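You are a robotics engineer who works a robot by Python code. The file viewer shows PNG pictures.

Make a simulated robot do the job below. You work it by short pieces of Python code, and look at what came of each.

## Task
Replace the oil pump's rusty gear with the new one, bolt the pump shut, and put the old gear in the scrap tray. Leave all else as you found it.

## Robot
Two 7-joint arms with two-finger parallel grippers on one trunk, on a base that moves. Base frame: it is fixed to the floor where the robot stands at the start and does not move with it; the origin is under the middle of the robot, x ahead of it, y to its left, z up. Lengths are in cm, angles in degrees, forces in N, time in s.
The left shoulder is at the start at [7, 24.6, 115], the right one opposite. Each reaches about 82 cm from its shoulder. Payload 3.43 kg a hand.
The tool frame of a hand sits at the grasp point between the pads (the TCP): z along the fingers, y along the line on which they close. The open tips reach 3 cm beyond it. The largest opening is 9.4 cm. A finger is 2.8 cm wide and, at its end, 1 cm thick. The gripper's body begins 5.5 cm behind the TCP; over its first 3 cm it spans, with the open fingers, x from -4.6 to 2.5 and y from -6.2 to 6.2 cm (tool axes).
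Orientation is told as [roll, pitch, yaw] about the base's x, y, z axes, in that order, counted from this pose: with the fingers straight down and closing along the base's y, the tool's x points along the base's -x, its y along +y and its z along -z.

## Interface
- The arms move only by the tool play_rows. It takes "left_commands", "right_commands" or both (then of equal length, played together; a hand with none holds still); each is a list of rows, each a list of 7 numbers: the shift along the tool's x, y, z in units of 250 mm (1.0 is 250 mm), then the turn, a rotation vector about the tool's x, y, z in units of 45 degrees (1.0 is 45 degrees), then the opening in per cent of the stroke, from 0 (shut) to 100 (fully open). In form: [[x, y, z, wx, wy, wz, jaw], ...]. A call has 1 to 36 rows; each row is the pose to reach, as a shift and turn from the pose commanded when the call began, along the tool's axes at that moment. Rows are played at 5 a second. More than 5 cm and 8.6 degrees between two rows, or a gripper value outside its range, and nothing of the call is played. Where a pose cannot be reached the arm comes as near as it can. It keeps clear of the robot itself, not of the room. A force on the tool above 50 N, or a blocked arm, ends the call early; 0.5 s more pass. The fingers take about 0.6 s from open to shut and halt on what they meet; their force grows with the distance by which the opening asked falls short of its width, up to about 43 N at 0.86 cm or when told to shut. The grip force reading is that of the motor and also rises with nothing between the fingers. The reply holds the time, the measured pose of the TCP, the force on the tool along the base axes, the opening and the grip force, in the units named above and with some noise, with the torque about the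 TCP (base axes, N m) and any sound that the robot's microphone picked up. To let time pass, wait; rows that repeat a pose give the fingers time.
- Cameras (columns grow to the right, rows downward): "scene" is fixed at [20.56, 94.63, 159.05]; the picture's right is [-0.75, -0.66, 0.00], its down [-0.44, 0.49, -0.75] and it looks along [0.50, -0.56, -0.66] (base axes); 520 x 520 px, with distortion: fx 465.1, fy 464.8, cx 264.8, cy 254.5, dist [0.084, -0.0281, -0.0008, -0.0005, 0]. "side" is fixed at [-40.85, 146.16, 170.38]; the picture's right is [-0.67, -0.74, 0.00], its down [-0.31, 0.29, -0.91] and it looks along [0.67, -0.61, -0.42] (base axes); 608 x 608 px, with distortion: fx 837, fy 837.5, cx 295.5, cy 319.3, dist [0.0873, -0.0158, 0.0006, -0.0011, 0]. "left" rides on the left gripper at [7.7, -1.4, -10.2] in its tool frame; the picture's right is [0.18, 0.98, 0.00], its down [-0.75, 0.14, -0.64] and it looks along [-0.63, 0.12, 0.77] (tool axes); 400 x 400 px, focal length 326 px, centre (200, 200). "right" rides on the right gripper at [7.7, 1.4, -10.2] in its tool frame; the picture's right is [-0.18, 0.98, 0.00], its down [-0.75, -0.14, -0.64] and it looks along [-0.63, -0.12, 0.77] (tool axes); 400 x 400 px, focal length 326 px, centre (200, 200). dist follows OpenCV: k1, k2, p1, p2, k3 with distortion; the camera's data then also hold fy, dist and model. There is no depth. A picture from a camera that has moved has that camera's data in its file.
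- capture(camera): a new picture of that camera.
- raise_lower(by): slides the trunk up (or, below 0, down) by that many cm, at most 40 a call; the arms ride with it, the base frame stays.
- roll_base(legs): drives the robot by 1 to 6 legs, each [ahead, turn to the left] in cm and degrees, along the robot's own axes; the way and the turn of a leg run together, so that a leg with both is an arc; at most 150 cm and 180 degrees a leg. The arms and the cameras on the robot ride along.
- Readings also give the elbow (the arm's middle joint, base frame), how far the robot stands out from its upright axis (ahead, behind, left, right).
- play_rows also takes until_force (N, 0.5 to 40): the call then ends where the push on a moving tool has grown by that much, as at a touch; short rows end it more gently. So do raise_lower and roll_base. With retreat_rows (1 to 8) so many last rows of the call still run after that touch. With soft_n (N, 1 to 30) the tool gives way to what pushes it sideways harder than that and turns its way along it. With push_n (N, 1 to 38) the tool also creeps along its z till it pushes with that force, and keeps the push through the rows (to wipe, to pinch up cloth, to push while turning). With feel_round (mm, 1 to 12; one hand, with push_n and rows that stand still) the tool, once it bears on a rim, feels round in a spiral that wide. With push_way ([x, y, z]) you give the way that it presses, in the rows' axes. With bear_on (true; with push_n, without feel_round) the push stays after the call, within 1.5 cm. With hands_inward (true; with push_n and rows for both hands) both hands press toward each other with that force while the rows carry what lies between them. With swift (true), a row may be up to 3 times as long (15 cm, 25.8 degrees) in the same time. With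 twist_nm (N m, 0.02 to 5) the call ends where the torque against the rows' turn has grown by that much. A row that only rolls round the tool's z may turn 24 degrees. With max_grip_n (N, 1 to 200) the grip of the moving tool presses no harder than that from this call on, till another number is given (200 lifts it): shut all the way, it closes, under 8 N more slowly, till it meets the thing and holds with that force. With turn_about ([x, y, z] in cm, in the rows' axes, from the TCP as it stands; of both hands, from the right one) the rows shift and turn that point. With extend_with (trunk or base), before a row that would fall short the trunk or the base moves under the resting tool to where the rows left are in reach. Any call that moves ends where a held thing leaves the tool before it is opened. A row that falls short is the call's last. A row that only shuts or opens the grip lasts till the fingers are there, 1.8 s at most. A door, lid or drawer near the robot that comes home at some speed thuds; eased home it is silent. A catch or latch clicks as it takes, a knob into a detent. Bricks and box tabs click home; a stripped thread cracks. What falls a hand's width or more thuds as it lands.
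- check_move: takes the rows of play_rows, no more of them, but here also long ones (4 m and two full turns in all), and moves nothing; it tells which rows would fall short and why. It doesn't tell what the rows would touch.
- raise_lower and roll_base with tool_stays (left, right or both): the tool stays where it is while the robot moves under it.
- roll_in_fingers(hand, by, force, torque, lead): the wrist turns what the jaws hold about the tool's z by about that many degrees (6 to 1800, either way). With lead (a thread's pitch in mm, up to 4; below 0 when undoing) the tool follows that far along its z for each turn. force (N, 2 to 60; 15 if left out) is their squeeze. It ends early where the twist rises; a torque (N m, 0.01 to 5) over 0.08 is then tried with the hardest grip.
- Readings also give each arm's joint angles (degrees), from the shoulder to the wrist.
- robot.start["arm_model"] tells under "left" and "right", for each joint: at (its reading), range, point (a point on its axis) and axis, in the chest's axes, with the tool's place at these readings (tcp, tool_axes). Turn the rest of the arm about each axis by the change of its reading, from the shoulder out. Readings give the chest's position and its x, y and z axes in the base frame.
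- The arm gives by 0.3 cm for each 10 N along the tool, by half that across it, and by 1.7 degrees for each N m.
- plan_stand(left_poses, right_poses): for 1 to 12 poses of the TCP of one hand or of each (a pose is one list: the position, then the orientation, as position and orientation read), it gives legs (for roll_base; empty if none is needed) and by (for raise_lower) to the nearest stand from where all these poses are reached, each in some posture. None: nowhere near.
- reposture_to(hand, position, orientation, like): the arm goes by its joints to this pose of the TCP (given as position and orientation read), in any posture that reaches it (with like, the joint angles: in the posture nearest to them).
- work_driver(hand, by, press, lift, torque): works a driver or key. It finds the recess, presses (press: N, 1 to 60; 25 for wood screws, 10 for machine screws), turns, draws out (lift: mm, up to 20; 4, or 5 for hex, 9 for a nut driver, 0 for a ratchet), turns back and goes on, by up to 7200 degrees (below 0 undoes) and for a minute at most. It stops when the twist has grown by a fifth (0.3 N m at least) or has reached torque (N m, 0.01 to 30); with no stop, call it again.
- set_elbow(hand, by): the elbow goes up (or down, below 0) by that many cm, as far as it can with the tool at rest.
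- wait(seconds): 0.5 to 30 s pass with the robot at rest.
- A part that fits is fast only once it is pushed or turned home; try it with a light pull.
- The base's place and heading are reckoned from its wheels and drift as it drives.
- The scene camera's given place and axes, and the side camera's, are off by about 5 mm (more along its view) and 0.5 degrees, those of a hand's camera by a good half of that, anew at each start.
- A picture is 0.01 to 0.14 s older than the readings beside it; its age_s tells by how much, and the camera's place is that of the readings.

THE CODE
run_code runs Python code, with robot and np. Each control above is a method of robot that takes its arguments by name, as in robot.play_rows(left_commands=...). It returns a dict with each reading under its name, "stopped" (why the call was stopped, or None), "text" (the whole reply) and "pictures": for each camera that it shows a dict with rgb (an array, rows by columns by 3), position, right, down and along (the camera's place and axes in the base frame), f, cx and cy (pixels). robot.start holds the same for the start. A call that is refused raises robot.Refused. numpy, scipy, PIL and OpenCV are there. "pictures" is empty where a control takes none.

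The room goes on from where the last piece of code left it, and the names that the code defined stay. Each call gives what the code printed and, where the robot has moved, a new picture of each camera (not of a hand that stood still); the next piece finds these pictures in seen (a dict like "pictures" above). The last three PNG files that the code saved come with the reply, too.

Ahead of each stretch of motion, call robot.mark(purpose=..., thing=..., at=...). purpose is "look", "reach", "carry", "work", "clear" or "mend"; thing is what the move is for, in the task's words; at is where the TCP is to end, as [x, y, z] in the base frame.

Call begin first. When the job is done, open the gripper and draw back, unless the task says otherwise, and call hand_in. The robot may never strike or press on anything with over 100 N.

Request:
begin()

```text
The code runs in /workdir/runs/start0.
time: 0.0
left_position: [33.6, 43.31, 109.53]
left_orientation: [0.0, 0.0, 0.0]
left_ft_force: [0.1, 0.6, -0.4]
left_wrist_torque: [0.02, -0.04, -0.03]
left_opening: 9.39
left_grip_force: 0.0
left_joint angles: [169.6, -13.8, -43.5, 123.2, 39.4, -70.7, -33.2]
left_elbow: [14.19, 19.84, 142.66]
right_position: [47.77, 5.02, 118.65]
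right_orientation: [0.0, 0.0, 0.0]
right_ft_force: [-0.5, -0.7, -0.8]
right_wrist_torque: [-0.03, 0.01, -0.02]
right_opening: 9.38
right_grip_force: 0.1
right_joint angles: [150.6, -10.3, 42.2, 67.6, 18.8, -100.9, 74.3]
right_elbow: [22.79, -17.53, 138.55]
trunk travel left (down, up): [-73.0, 11.0]
robot x, y, heading: [0.08, 0.11, 0.1]
stands out: [53.1, 27.2, 49.5, 30.9]
chest position: [0.02, 0.1, 114.84]
chest axes: [[1.0, 0.0, -0.0001], [0.0, 1.0, -0.0001], [0.0001, 0.0001, 1.0]]
at 0 s; pictures: scene, right, left, side
```

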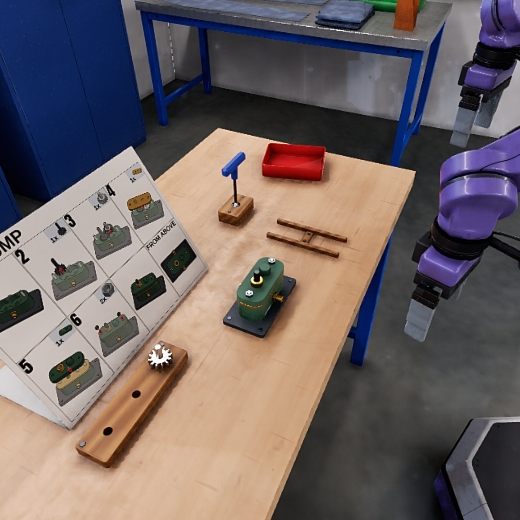

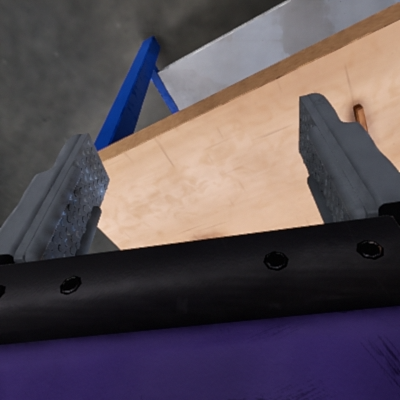

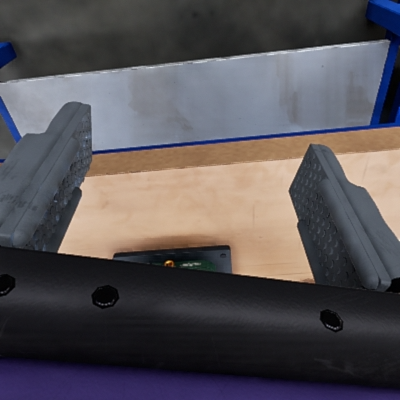

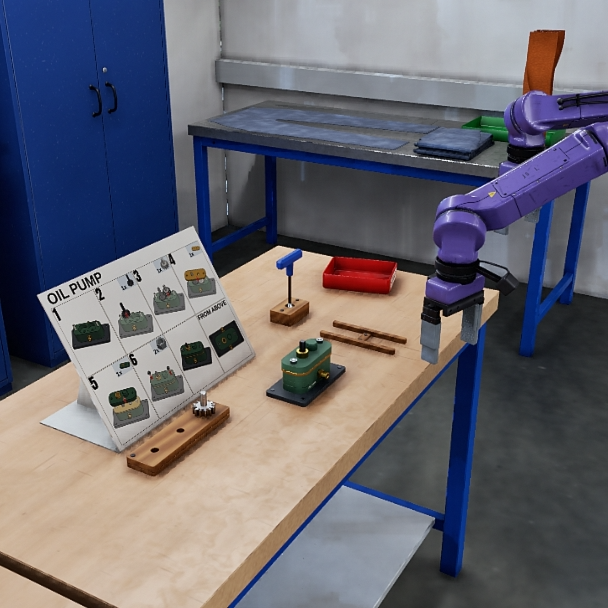

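```python
import cv2, json
from PIL import Image
print(robot.start.keys())
print({k:(v if k!='pictures' else None) for k,v in robot.start.items() if k not in('text',)})
P=robot.start['pictures']
for k,v in P.items():
    print(k,{a:b for a,b in v.items() if a!='rgb'})
def crop(img,x0,y0,x1,y1,s,name):
    c=img[y0:y1,x0:x1]
    c=cv2.resize(c,None,fx=s,fy=s,interpolation=cv2.INTER_CUBIC)
    Image.fromarray(c).save(name)
crop(P['scene']['rgb'],0,140,220,440,4,'a.png')
crop(P['side']['rgb'],30,220,260,460,4,'b.png')
crop(P['scene']['rgb'],200,130,370,350,5,'c.png')
```

```text
dict_keys(['stopped', 'text', 'time', 'left_position', 'left_orientation', 'left_ft_force', 'left_wrist_torque', 'left_opening', 'left_grip_force', 'left_joint angles', 'left_elbow', 'right_position', 'right_orientation', 'right_ft_force', 'right_wrist_torque', 'right_opening', 'right_grip_force', 'right_joint angles', 'right_elbow', 'trunk travel left (down, up)', 'robot x, y, heading', 'stands out', 'chest position', 'chest axes', 'pictures', 'arm_model'])
{'stopped': None, 'time': 0.0, 'left_position': [33.6, 43.31, 109.53], 'left_orientation': [0.0, 0.0, 0.0], 'left_ft_force': [0.1, 0.6, -0.4], 'left_wrist_torque': [0.02, -0.04, -0.03], 'left_opening': 9.39, 'left_grip_force': 0.0, 'left_joint angles': [169.6, -13.8, -43.5, 123.2, 39.4, -70.7, -33.2], 'left_elbow': [14.19, 19.84, 142.66], 'right_position': [47.77, 5.02, 118.65], 'right_orientation': [0.0, 0.0, 0.0], 'right_ft_force': [-0.5, -0.7, -0.8], 'right_wrist_torque': [-0.03, 0.01, -0.02], 'right_opening': 9.38, 'right_grip_force': 0.1, 'right_joint angles': [150.6, -10.3, 42.2, 67.6, 18.8, -100.9, 74.3], 'right_elbow': [22.79, -17.53, 138.55], 'trunk travel left (down, up)': [-73.0, 11.0], 'robot x, y, heading': [0.08, 0.11, 0.1], 'stands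 out': [53.1, 27.2, 49.5, 30.9], 'chest position': [0.02, 0.1, 114.84], 'chest axes': [[1.0, 0.0, -0.0001], [0.0, 1.0, -0.0001], [0.0001, 0.0001, 1.0]], 'pictures': None, 'arm_model': {'left': {'at': [169.6, -13.76, -43.51, 123.22, 39.36, -70.66, -33.21], 'range': [[-66.0, 170.0], [-23.0, 147.0], [-147.0, 147.0], [2.0, 144.0], [-164.0, 164.0], [-164.0, 164.0], [-172.0, 172.0]], 'point': [[6.99, 17.69, 0.01], [6.99, 24.61, 0.01], [8.51, 22.54, 8.31], [14.26, 19.7, 27.76], [21.53, 27.58, 24.85], [33.48, 43.27, 13.52], [33.48, 43.27, 8.02]], 'axis': [[0.0, -1.0, -0.0001], [-0.9836, 0.0, 0.1804], [-0.1752, 0.2381, -0.9553], [-0.6461, 0.7044, 0.294], [-0.5254, -0.6899, 0.498], [0.4738, -0.7248, 0.5003], [-0.0006, -0.0003, 1.0]], 'slides': [False, False, False, False, False, False, False], 'tcp': [33.49, 43.28, -5.48], 'tool_axes': [[-1.0, 0.0003, -0.0006], [0.0003, 1.0, 0.0003], [0.0006, 0.0003, -1.0]]}, 'right': {'at': [150.56, -10.33, 42.23, 67.64, 18.75, -100.93, 74.34], 'range': [[-66.0, 170.0], [-23.0, 147.0], [-147.0, 147.0], [2.0, 144.0], [-164.0, 164.0], [-164.0, 164.0], [-172.0, 172.0]], 'point': [[6.99, -17.72, 0.01], [6.99, -24.64, 0.0], [11.19, -23.09, 7.45], [22.72, -17.49, 23.42], [31.15, -10.47, 25.15], [47.65, 4.99, 22.71], [47.66, 4.99, 17.21]], 'axis': [[0.0, -1.0, -0.0001], [0.8709, 0.0001, -0.4914], [0.4834, 0.1793, 0.8568], [-0.6506, 0.7284, 0.2147], [0.7256, 0.6797, -0.1075], [0.834, -0.2335, -0.5], [0.0003, 0.0004, -1.0]], 'slides': [False, False, False, False, False, False, False], 'tcp': [47.66, 5.0, 3.71], 'tool_axes': [[-1.0, 0.0, -0.0003], [0.0, 1.0, 0.0004], [0.0003, 0.0004, -1.0]]}}}
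scene {'position': array([ 20.56,  94.63, 159.05]), 'right': array([-0.7479, -0.6638,  0.    ]), 'down': array([-0.4365,  0.4918, -0.7534]), 'along': array([ 0.5001, -0.5635, -0.6575]), 'f': 465.1, 'cx': 264.8, 'cy': 254.5, 'fy': 464.8, 'dist': array([ 0.084 , -0.0281, -0.0008, -0.0005,  0.    ]), 'model': 'radial', 'age_s': 0.033}
right {'position': array([ 39.98,   6.5 , 128.88]), 'right': array([ 0.1845,  0.9828, -0.002 ]), 'down': array([ 0.7548, -0.1404,  0.6407]), 'along': array([ 0.6294, -0.1197, -0.7677]), 'f': 326.1, 'cx': 200.0, 'cy': 200.0, 'age_s': 0.028}
left {'position': array([ 25.89,  41.84, 119.47]), 'right': array([-0.1847,  0.9828,  0.    ]), 'down': array([0.7535, 0.1416, 0.6419]), 'along': array([ 0.6309,  0.1186, -0.7667]), 'f': 326.1, 'cx': 200.0, 'cy': 200.0, 'age_s': 0.039}
side {'position': array([-40.85, 146.16, 170.38]), 'right': array([-0.6737, -0.739 ,  0.    ]), 'down': array([-0.3131,  0.2854, -0.9058]), 'along': array([ 0.6694, -0.6103, -0.4237]), 'f': 837.0, 'cx': 295.5, 'cy': 319.3, 'fy': 837.5, 'dist': array([ 0.0873, -0.0158,  0.0006, -0.0011,  0.    ]), 'model': 'radial', 'age_s': 0.021}
at 0 s; pictures: a.png, b.png, c.png
```

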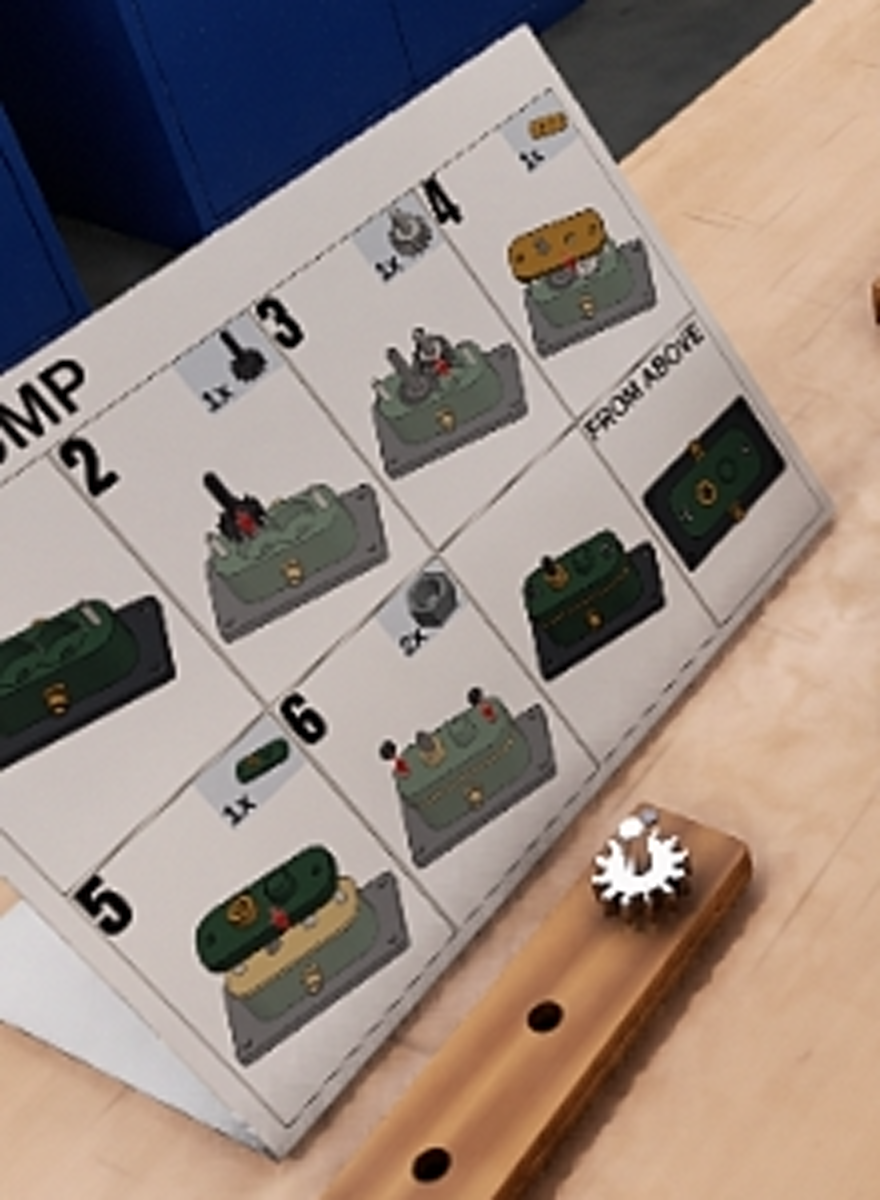

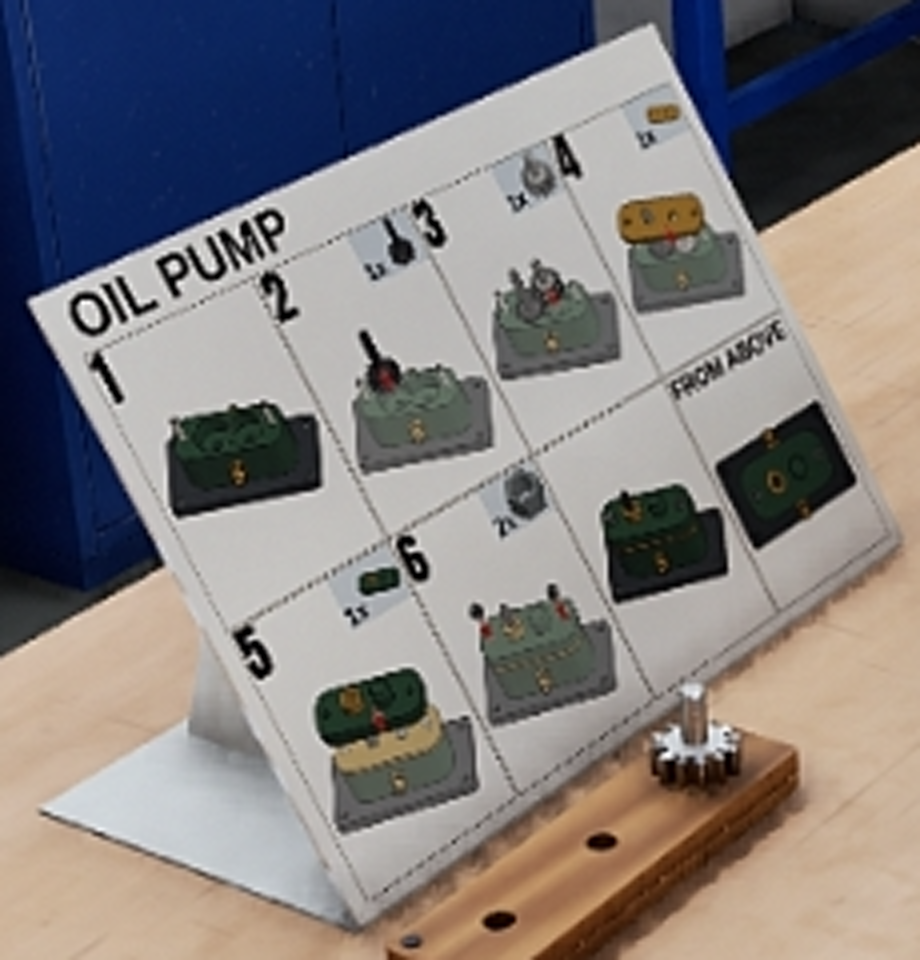

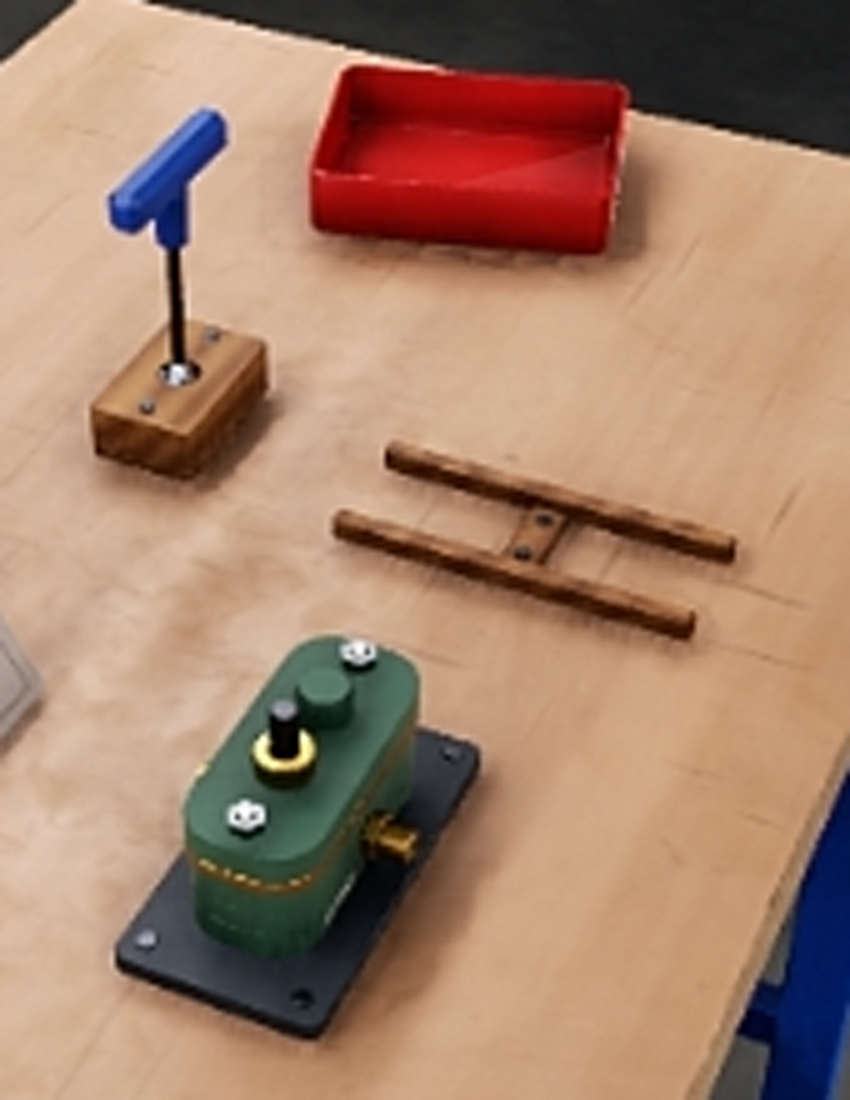

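```python
def cap(cam,n=1):
    ims=[]
    for i in range(n):
        r=robot.capture(camera=cam)
        p=r['pictures'][cam]
        ims.append(p['rgb'].astype(np.float32))
    p=dict(p); p['rgb']=np.clip(np.mean(ims,0)+0.5,0,255).astype(np.uint8)
    return p
S0=cap('scene',8); D0=cap('side',8)
def Kd(p):
    K=np.array([[p['f'],0,p['cx']],[0,p.get('fy',p['f']),p['cy']],[0,0,1.]])
    d=np.array(p.get('dist',np.zeros(5)),float)
    return K,d
def ray(p,uv):
    K,d=Kd(p)
    n=cv2.undistortPoints(np.array([[uv]],float),K,d)[0,0]
    v=n[0]*np.array(p['right'])+n[1]*np.array(p['down'])+np.array(p['along'])
    return np.array(p['position'],float),v/np.linalg.norm(v)
def proj(p,X):
    K,d=Kd(p)
    X=np.atleast_2d(np.array(X,float))-np.array(p['position'])
    c=np.stack([X@p['right'],X@p['down'],X@p['along']],1)
    uv,_=cv2.projectPoints(c,np.zeros(3),np.zeros(3),K,d)
    return uv[:,0,:]
def tri(*obs):
    A=np.zeros((3,3));b=np.zeros(3)
    for p,uv in obs:
        o,v=ray(p,uv);M=np.eye(3)-np.outer(v,v);A+=M;b+=M@o
    X=np.linalg.solve(A,b)
    res=[np.linalg.norm(np.cross(X-ray(p,uv)[0],ray(p,uv)[1])) for p,uv in obs]
    return X.round(2),np.round(res,2)
def onz(p,uv,z):
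    o,v=ray(p,uv);return o+v*(z-o[2])/v[2]
def gcrop(img,x0,y0,x1,y1,s,name,step=10,pts=None):
    c=img[y0:y1,x0:x1]
    c=cv2.resize(c,None,fx=s,fy=s,interpolation=cv2.INTER_CUBIC).copy()
    for x in range((x0//step+1)*step,x1,step):
        X=int((x-x0+0.5)*s); cv2.line(c,(X,0),(X,8),(255,255,0),1); cv2.putText(c,str(x),(X-12,20),0,0.4,(255,255,0),1)
    for y in range((y0//step+1)*step,y1,step):
        Y=int((y-y0+0.5)*s); cv2.line(c,(0,Y),(8,Y),(255,255,0),1); cv2.putText(c,str(y),(10,Y+4),0,0.4,(255,255,0),1)
    if pts is not None:
        for u,v in pts:
            cv2.circle(c,(int(round((u-x0+0.5)*s)),int(round((v-y0+0.5)*s))),2,(255,0,255),-1)
    Image.fromarray(c).save(name)
gcrop(S0['rgb'],215,245,305,345,10,'a.png')
gcrop(D0['rgb'],260,325,355,415,10,'b.png')
src=np.float32([[37,294],[193,226],[255,356],[120,451]])
dst=np.float32([[0,0],[1200,0],[1200,850],[0,850]])
H=cv2.getPerspectiveTransform(src,dst)
Image.fromarray(cv2.warpPerspective(D0['rgb'],H,(1200,850),flags=cv2.INTER_CUBIC)).save('c.png')
```

```text
at 0 s; pictures: a.png, b.png, c.png
```

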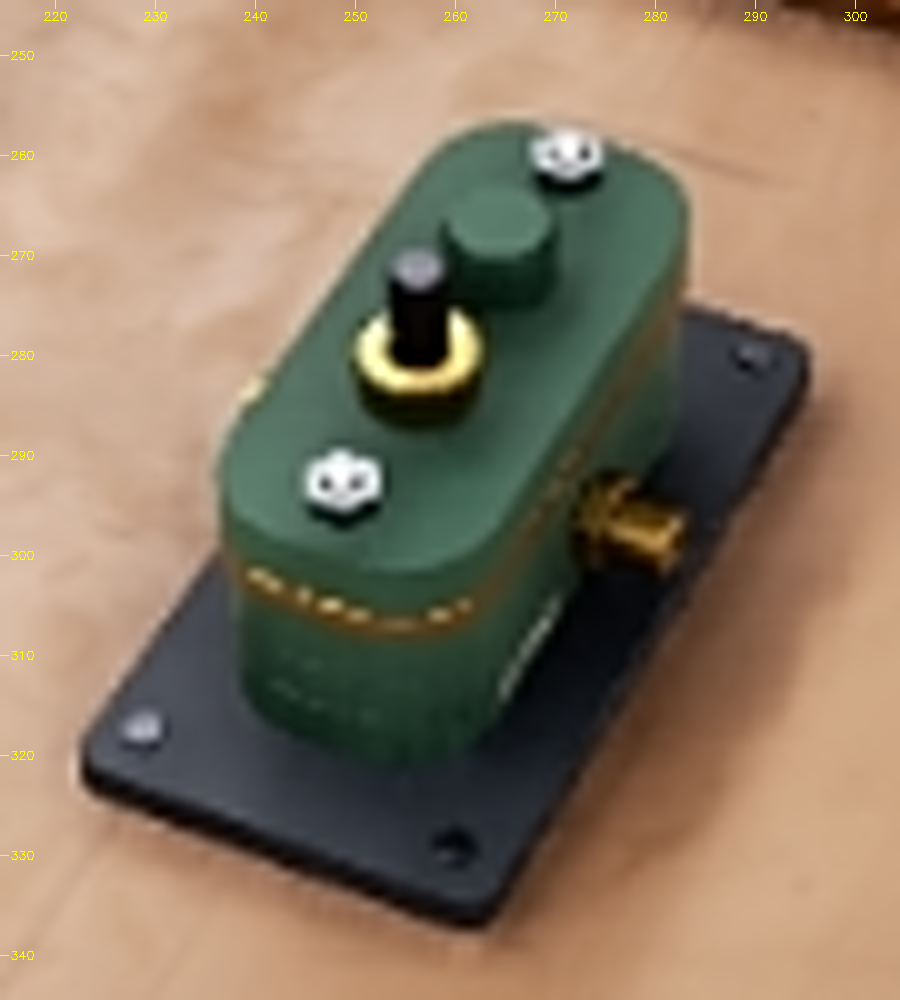

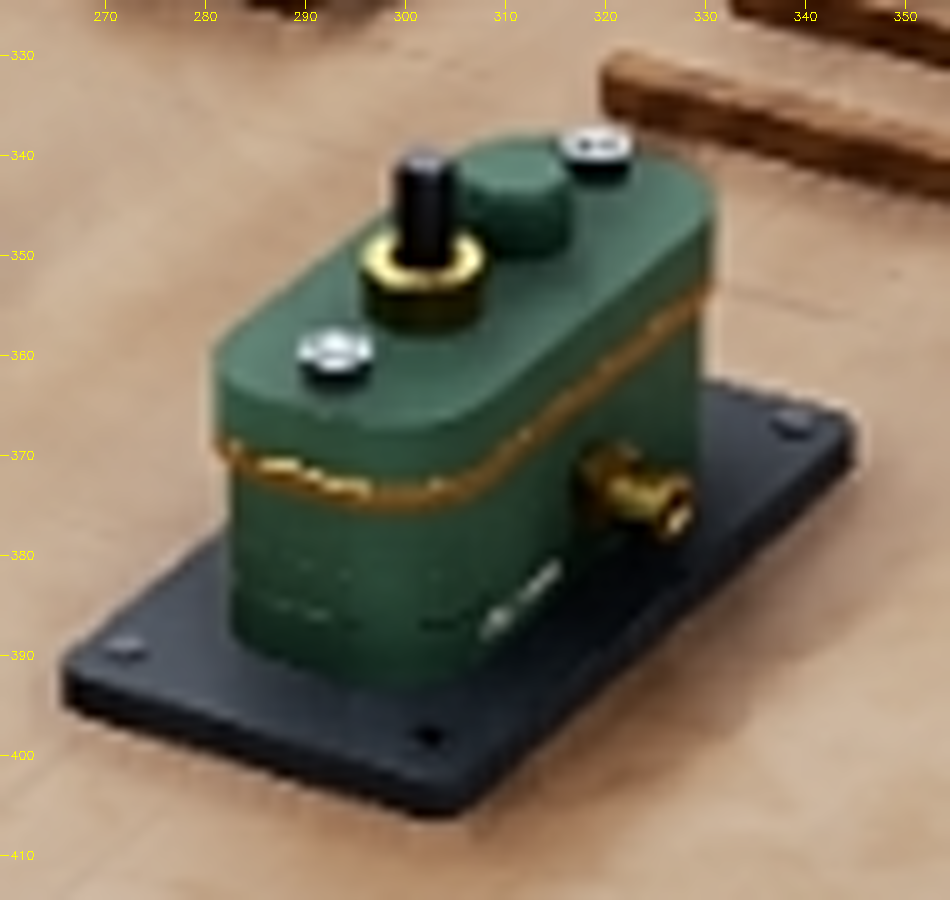

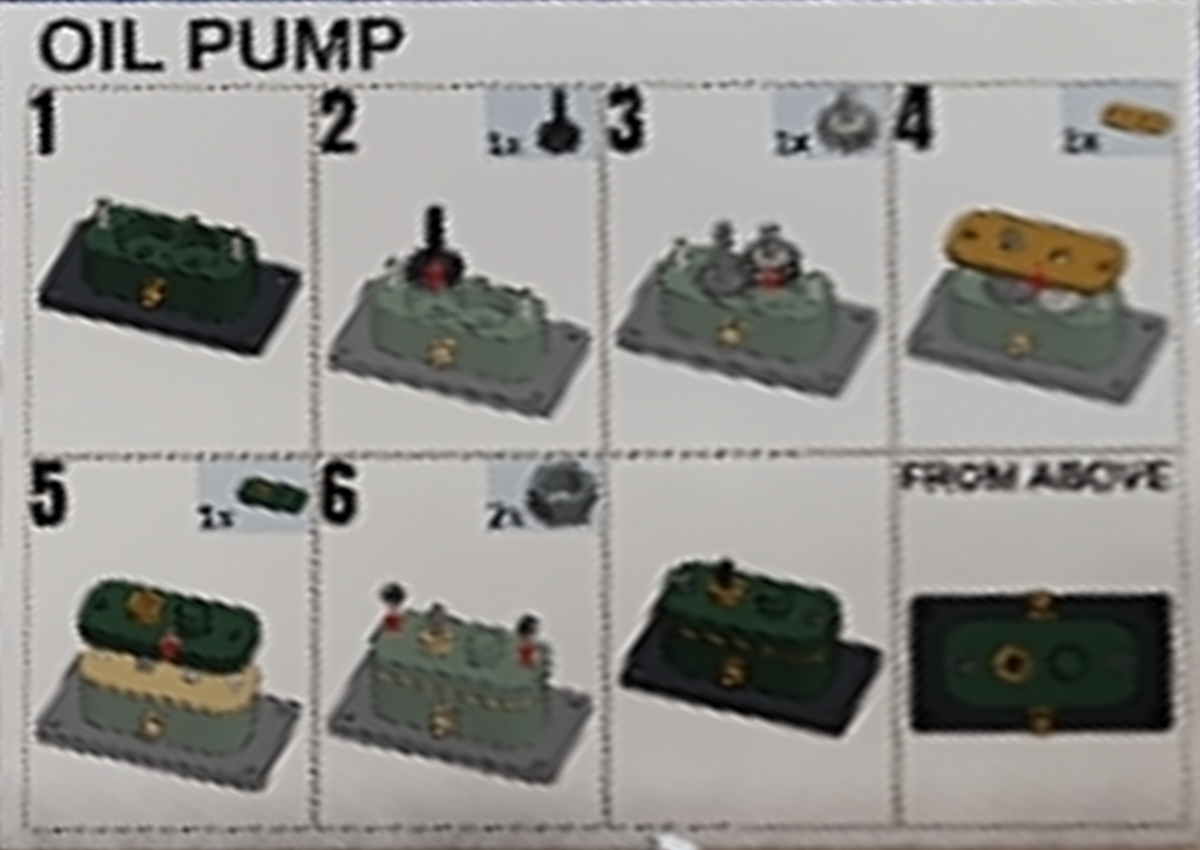

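```python
gcrop(S0['rgb'],205,135,365,270,7,'a.png')
gcrop(D0['rgb'],260,240,420,365,7,'b.png')
a=cv2.resize(S0['rgb'][330:480,65:200],None,fx=5,fy=5,interpolation=cv2.INTER_CUBIC)
gcrop(S0['rgb'],65,330,200,480,6,'t1.png');gcrop(D0['rgb'],115,355,240,505,6,'t2.png')
Image.fromarray(np.hstack([np.array(Image.open('t1.png')),np.array(Image.open('t2.png'))])).save('c.png')
Image.open('a.png').save('a2.png');Image.open('b.png').save('b2.png')
pts={'nutL':((248.8,292.3),(293,359.3)),'nutR':((271.2,259.7),(319.1,338.9)),'shaft':((256.3,271),(301.9,340.3)),
'boss':((264.3,266.7),(310.7,342)),'bush':((256.4,279.5),(301.8,350)),'s1':((228.7,317),(272,389)),'s2':((259.8,329),(302.3,398)),'s3':((289.8,280),(338.8,366.5))}
for k,(a,b) in pts.items(): print(k,*tri((S0,a),(D0,b)))
```

```text
nutL [63.94 50.81 95.73] [0.34 0.34]
nutR [66.71 41.21 95.9 ] [0.38 0.38]
shaft [64.94 47.58 98.35] [0.35 0.35]
boss [65.95 44.21 96.49] [0.4 0.4]
bush [64.72 47.81 96.41] [0.34 0.34]
s1 [66.78 53.78 89.14] [0.32 0.32]
s2 [59.89 52.18 89.5 ] [0.29 0.29]
s3 [64.04 38.12 89.6 ] [0.37 0.37]
at 0 s; pictures: c.png, a2.png, b2.png
```

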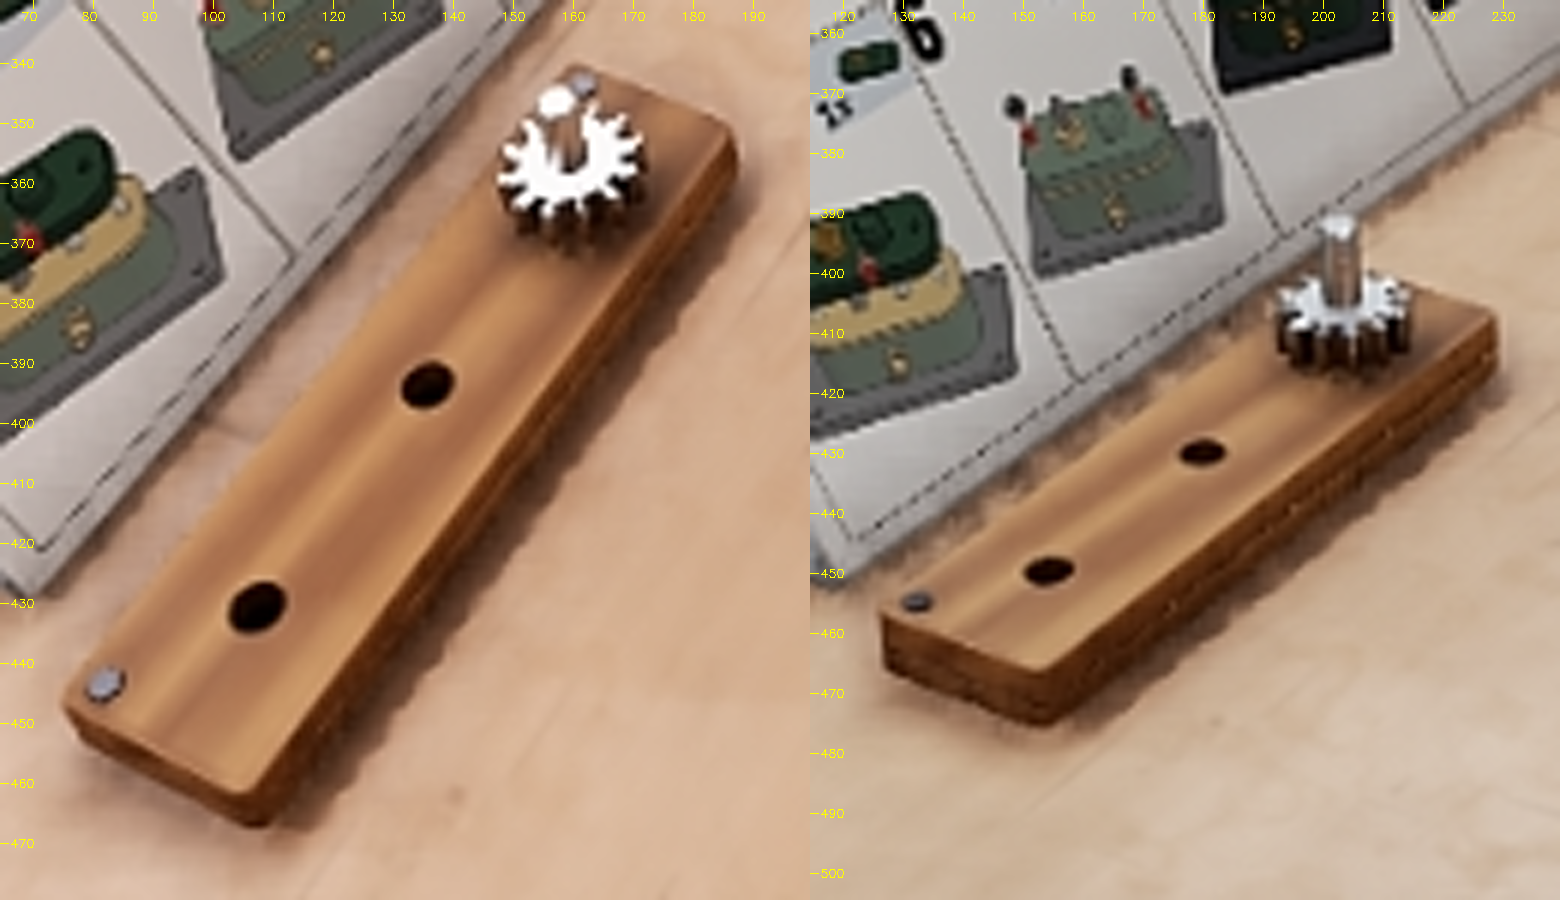

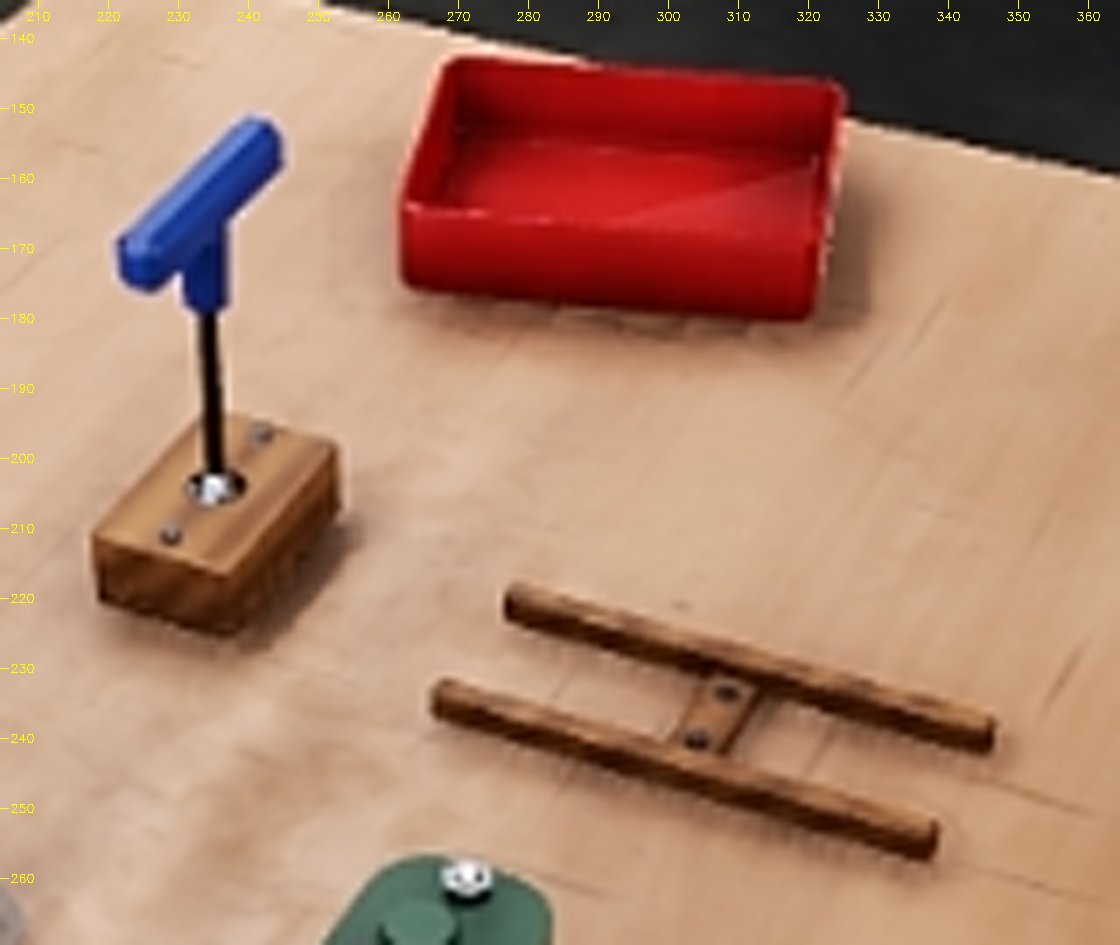

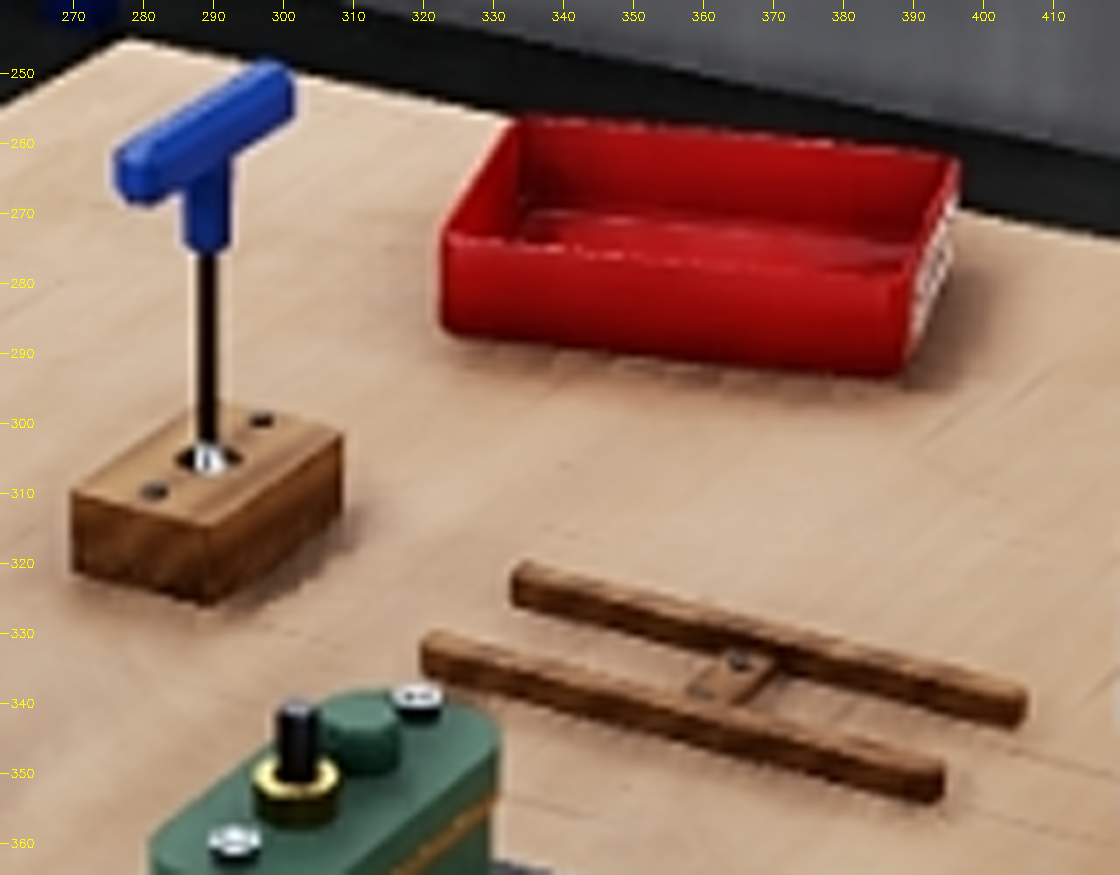

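```python
pts.update({'gtop':((157,346.3),(202.6,392)),'gface':((159.7,357),(203.3,405.2)),'h1':((135.6,393.6),(179.8,429.8)),'h2':((107.4,430.7),(154.3,449.6)),'rs':((82,443.5),(132.3,454.7)),
'dhole':((235.3,204.2),(289.3,305)),'ds1':((229,210.8),(281.7,309.6)),'ds2':((242,196.4),(296.9,299.4)),
'hA':((224.7,171.8),(279,264.3)),'hB':((241.8,154.8),(298.7,252)),'neck':((234,178.3),(289,274.8)),
'r1a':((267.3,233),(320.8,331)),'r1b':((337.6,252.8),(393.4,349.3)),'r2a':((277.7,219),(333.8,321)),'r2b':((345.8,238),(405,338.7)),'rsc':((308.4,233.4),(365.2,333.8)),
'tA':((262.3,164),(323,273)),'tB':((322.3,167.3),(389,279)),'tC':((324.8,146.8),(396.3,262.3)),'tD':((268.6,142.8),(333,256.3))})
for k,(a,b) in pts.items(): print(k,*tri((S0,a),(D0,b)))
L0=cap('left',6);R0=cap('right',6)
gcrop(L0['rgb'],100,220,250,290,8,'a.png')
gcrop(R0['rgb'],320,80,400,160,8,'b.png')
print(robot.start['text'])
```

```text
nutL [63.94 50.81 95.73] [0.34 0.34]
nutR [66.71 41.21 95.9 ] [0.38 0.38]
shaft [64.94 47.58 98.35] [0.35 0.35]
boss [65.95 44.21 96.49] [0.4 0.4]
bush [64.72 47.81 96.41] [0.34 0.34]
s1 [66.78 53.78 89.14] [0.32 0.32]
s2 [59.89 52.18 89.5 ] [0.29 0.29]
s3 [64.04 38.12 89.6 ] [0.37 0.37]
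gtop [68.17 69.32 93.89] [0.19 0.19]
gface [67.85 69.5  91.33] [0.23 0.23]
h1 [65.99 76.17 89.83] [0.16 0.16]
h2 [63.94 82.9  89.77] [0.13 0.13]
rs [64.99 86.55 89.91] [0.12 0.12]
dhole [90.82 27.4  91.19] [0.49 0.49]
ds1 [89.99 30.49 91.23] [0.49 0.49]
ds2 [91.88 23.95 91.29] [0.57 0.57]
hA [ 90.14  30.98 102.43] [0.54 0.54]
hB [ 91.59  23.7  103.18] [0.55 0.55]
neck [90.81 27.44 98.77] [0.52 0.52]
r1a [78.24 29.41 89.7 ] [0.46 0.46]
r1b [61.23 24.65 90.05] [0.44 0.44]
r2a [79.89 23.69 89.8 ] [0.51 0.51]
r2b [62.73 19.22 90.2 ] [0.45 0.45]
rsc [70.69 23.16 89.76] [0.48 0.48]
tA [96.56 10.89 93.14] [0.62 0.62]
tB [82.53  2.26 93.58] [0.68 0.68]
tC [88.47 -7.04 93.79] [0.65 0.65]
tD [102.97   1.01  93.31] [0.69 0.69]
time: 0.0
left_position: [33.6, 43.31, 109.53]
left_orientation: [0.0, 0.0, 0.0]
left_ft_force: [0.1, 0.6, -0.4]
left_wrist_torque: [0.02, -0.04, -0.03]
left_opening: 9.39
left_grip_force: 0.0
left_joint angles: [169.6, -13.8, -43.5, 123.2, 39.4, -70.7, -33.2]
left_elbow: [14.19, 19.84, 142.66]
right_position: [47.77, 5.02, 118.65]
right_orientation: [0.0, 0.0, 0.0]
right_ft_force: [-0.5, -0.7, -0.8]
right_wrist_torque: [-0.03, 0.01, -0.02]
right_opening: 9.38
right_grip_force: 0.1
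right_joint angles: [150.6, -10.3, 42.2, 67.6, 18.8, -100.9, 74.3]
right_elbow: [22.79, -17.53, 138.55]
trunk travel left (down, up): [-73.0, 11.0]
robot x, y, heading: [0.08, 0.11, 0.1]
stands out: [53.1, 27.2, 49.5, 30.9]
chest position: [0.02, 0.1, 114.84]
chest axes: [[1.0, 0.0, -0.0001], [0.0, 1.0, -0.0001], [0.0001, 0.0001, 1.0]]
at 0 s; pictures: a.png, b.png
```

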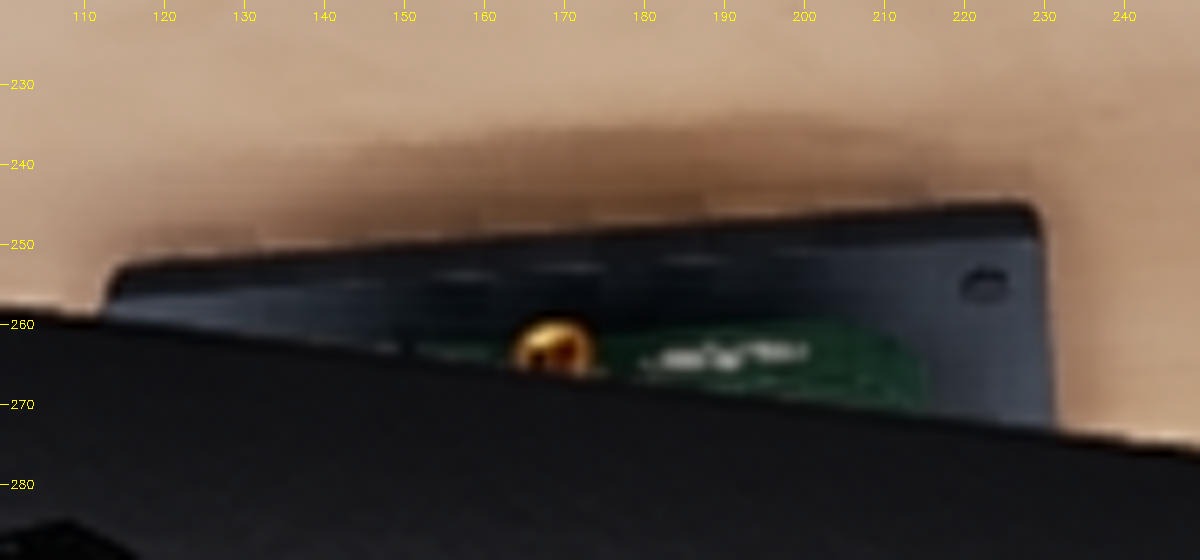

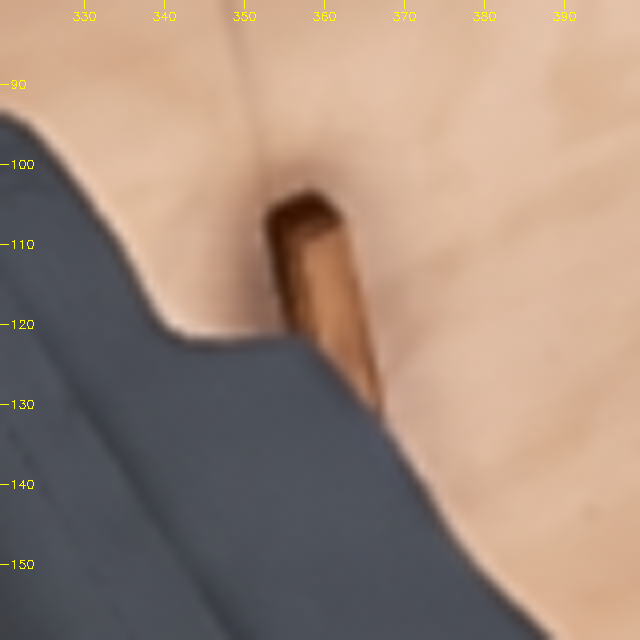

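```python
print(tri((S0,(259.8,329)),(D0,(302.3,398)),(L0,(222.5,255.3))))
print(tri((S0,(345.8,238)),(D0,(405,338.7)),(R0,(359.5,108.5))))
for uv in [(415,171),(272,519),(218,128),(345,340)]: print('scene',uv,onz(S0,uv,88.3).round(1))
for uv in [(498,291),(203,607),(277,245),(350,450)]: print('side',uv,onz(D0,uv,88.3).round(1))
for uv in [(70,429),(208,270)]: print('sign',uv,onz(S0,uv,88.5).round(1))
print('sign top',tri((S0,(132,146)),(D0,(193,226))))
print('leg foot',onz(S0,(357,365),0),onz(D0,(451,575),0))
print('shelf',tri((D0,(434,516)),(L0,(0,83))))
for uv in [(472,419),(445,467),(470,519)]: print('base',onz(S0,uv,30).round(1),onz(S0,uv,20).round(1))
gcrop(S0['rgb'],395,240,480,350,8,'a.png')
gcrop(D0['rgb'],405,240,525,375,7,'b.png')
Image.fromarray(cv2.resize(L0['rgb'],None,fx=2.5,fy=2.5,interpolation=cv2.INTER_CUBIC)).save('c.png')
```

```text
(array([60.38, 51.67, 88.97]), array([0.33, 0.33, 0.11]))
(array([60.43, 22.09, 92.24]), array([0.98, 0.56, 0.73]))
scene (415, 171) [ 66.3 -22.   88.3]
scene (272, 519) [36.7 74.9 88.3]
scene (218, 128) [128.5  -3.6  88.3]
scene (345, 340) [46.5 42.4 88.3]
side (498, 291) [ 67.2 -20.4  88.3]
side (203, 607) [30.6 97.6 88.3]
side (277, 245) [129.3  -1.9  88.3]
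side (350, 450) [43.  56.9 88.3]
sign (70, 429) [69.3 86.2 88.5]
sign (208, 270) [80.2 46.4 88.5]
sign top (array([ 98.3 ,  48.13, 113.  ]), array([0.36, 0.36]))
leg foot [ 68.11475861 -15.42557203   0.        ] [ 69.32710033 -15.12380328   0.        ]
shelf (array([ 73.4 , -11.12,  20.41]), array([0.46, 0.46]))
base [23.8 -1.3 30. ] [24.  -8.7 20. ]
base [23.4 17.4 30. ] [23.7 11.4 20. ]
base [13.3 25.3 30. ] [12.8 20.  20. ]
at 0 s; pictures: a.png, b.png, c.png
```

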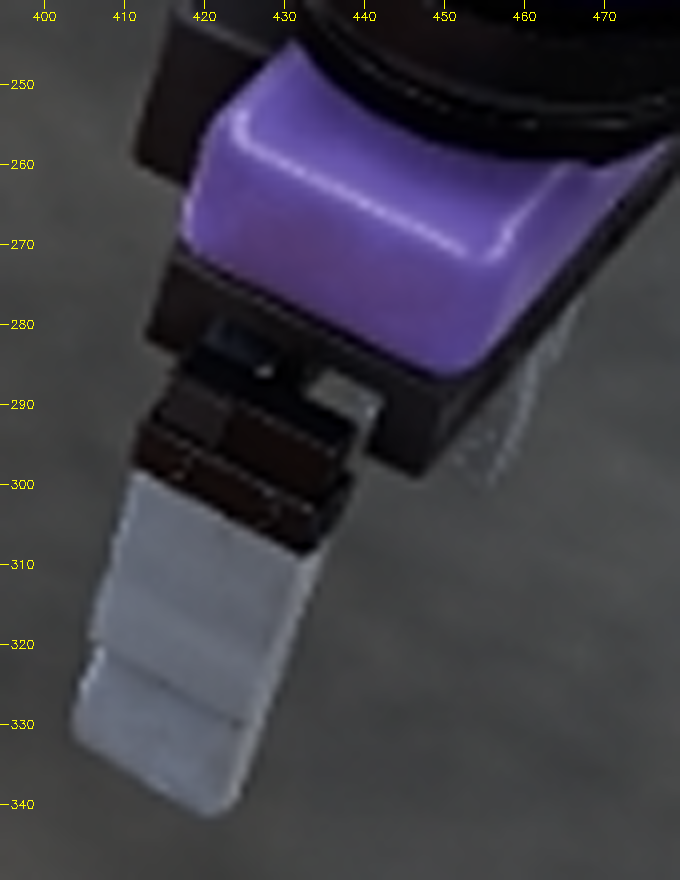

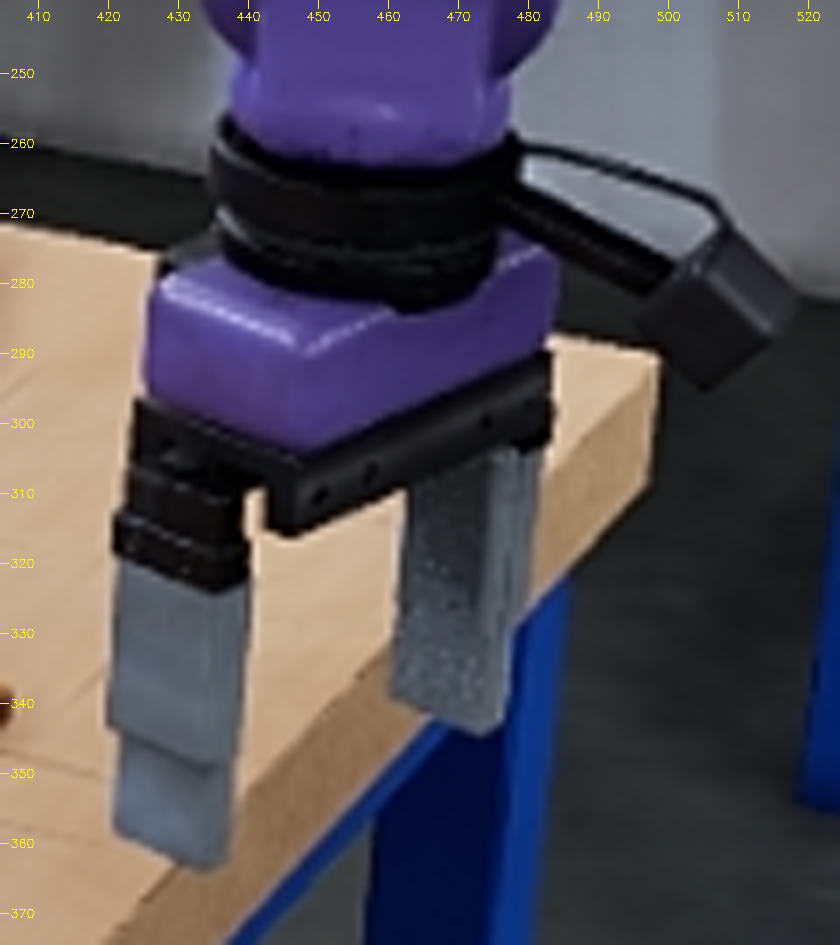

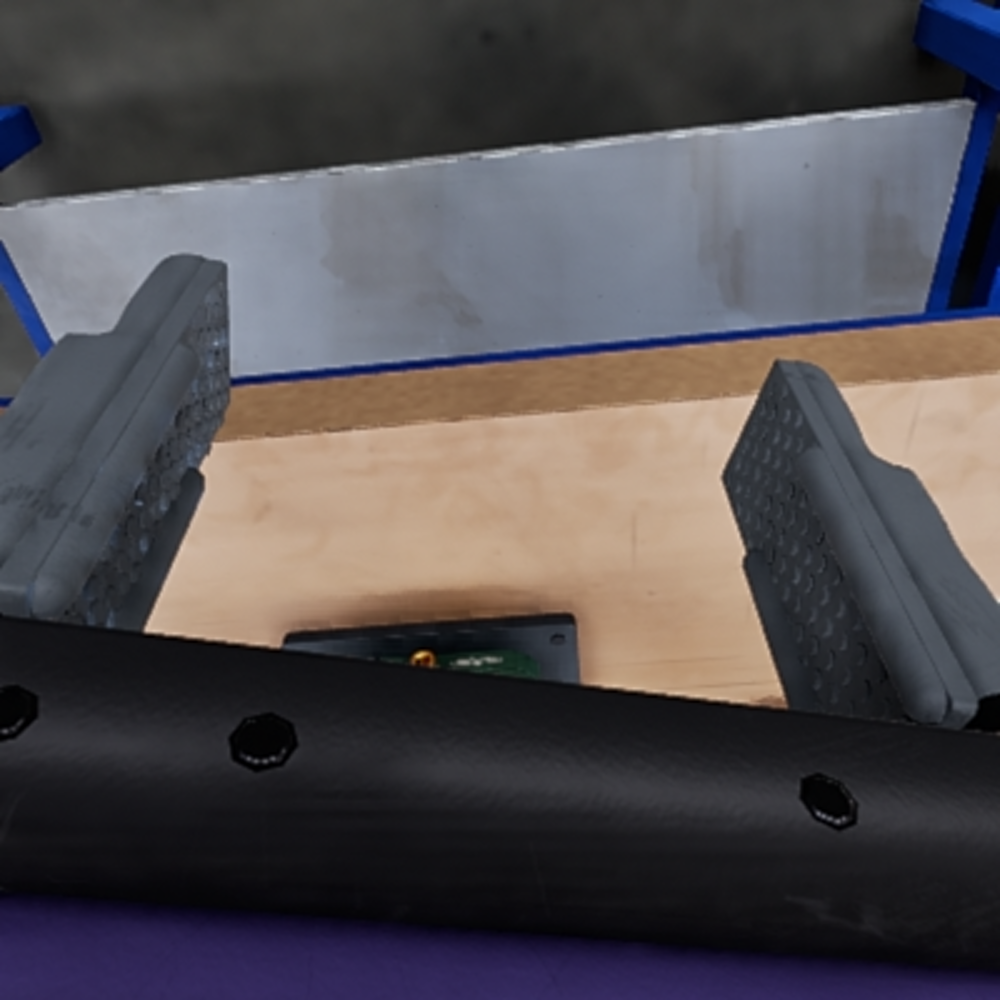

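```python
from scipy.spatial.transform import Rotation as Rot, Slerp
from scipy.optimize import least_squares
print(tri((S0,(337.6,252.8)),(D0,(393.4,349.3)),(R0,(359.5,108.5))))
AM=robot.start['arm_model']
def fk(h,q):
    m=AM[h];R=np.eye(3);t=np.zeros(3);P=[]
    for i in range(7):
        a=np.array(m['axis'][i]);p=np.array(m['point'][i])
        P.append(R@p+t)
        Ri=Rot.from_rotvec(a/np.linalg.norm(a)*np.radians(q[i]-m['at'][i])).as_matrix()
        t=t+R@(p-Ri@p);R=R@Ri
    return R@np.array(m['tcp'])+t,R@np.array(m['tool_axes']).T,np.array(P)
RD=np.diag([-1.,1,-1])
def ori2R(o): return Rot.from_euler('xyz',o,degrees=True).as_matrix()@RD
def R2ori(R): return Rot.from_matrix(R@RD).as_euler('xyz',degrees=True)
def ik(h,p,R,q0):
    lo,hi=np.array(AM[h]['range']).T
    def f(q):
        pp,RR,_=fk(h,q)
        return np.r_[pp-p,30*Rot.from_matrix(RR@R.T).as_rotvec(),0.002*(q-q0)]
    s=least_squares(f,np.clip(q0,lo+.1,hi-.1),bounds=(lo,hi))
    return s.x,np.linalg.norm(s.fun[:6])
u0,v0=31,17
for h,lst in [('right',[('driver',94.9,-.6,102,90),('driver',94.9,-.6,102,-90),('driverup',94.9,-.6,110,90),('driverup',94.9,-.6,110,-90),('nutL',76,29.5,110,0),('nutR',76,19.5,110,0),('tray',89,-25,96,0),('gear',76,22.7,98,0)]),('left',[('gear',85.4,46.2,96,0),('nutL',76,29.5,98.5,0),('nutR',76,19.5,98.5,0),('railfar',79,2.3,92,0),('railnear',70,2.3,92,0)])]:
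    for n,u,v,z,yaw in lst:
        q,e=ik(h,np.array([u-u0,v-v0,z-114.84]),ori2R([0,0,yaw]),np.array(AM[h]['at']))
        print(h,n,yaw,q.round(0),round(e,2),fk(h,q)[2][3].round(0))
def drive(legs):
    x=y=0;th=0
    for d,a in legs:
        a=np.radians(a);c=d*(np.sinc(a/2/np.pi));x+=c*np.cos(th+a/2);y+=c*np.sin(th+a/2);th+=a
    return x,y,np.degrees(th)
T=np.radians(17);gx,gy=np.cos(T)*u0-np.sin(T)*v0,np.sin(T)*u0+np.cos(T)*v0
s=least_squares(lambda p:np.array(drive([[6,p[0]],[p[1],0],[8,17-p[0]]])[:2])-[gx,gy],[50,20]);print(s.x,gx,gy)
```

```text
(array([61.78, 23.55, 89.08]), array([0.35, 0.68, 0.46]))
right driver 90 [117.  16.  46.  57. -20. -93. -35.] 0.0 [ 33. -30.  11.]
right driver -90 [127.  -3.   9.  57.  18. -83. 123.] 0.0 [ 32. -23.  15.]
right driverup 90 [ 121.   14.   49.   50.  -13. -107.  -32.] 0.0 [ 32. -29.  13.]
right driverup -90 [130.  -2.  12.  50.  21. -97. 130.] 0.0 [ 31. -23.  17.]
right nutL 0 [146. -21.  44.  68.  16. -88.  75.] 0.0 [ 23. -12.  21.]
right nutR 0 [153.  -6.  41.  89.   9. -79.  67.] 0.0 [ 22. -20.  24.]
right tray 0 [130.  37.  16.  73. -20. -75.  23.] 0.0 [ 27. -41.  13.]
right gear 0 [143. -17.  37.  89.   3. -61.  64.] 0.0 [ 25. -15.  20.]
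left gear 0 [135. -17. -23.  92.  53. -63. -11.] 0.0 [29. 17. 18.]
left nutL 0 [160. -23.   8. 112.  40. -54.  12.] 0.0 [19. 13. 24.]
left nutR 0 [156. -23.  22. 102.  29. -56.  35.] 0.0 [20. 12. 23.]
left railfar 0 [115. -23.  47.  60. -17. -74.  81.] 0.01 [31. 11.  9.]
left railnear 0 [129. -23.  50.  83. -17. -61.  87.] 0.0 [28. 11. 15.]
[54.07764407 22.38040337] 24.675128454567574 25.32070369777644
at 0 s; pictures: none, as the robot has not moved
```

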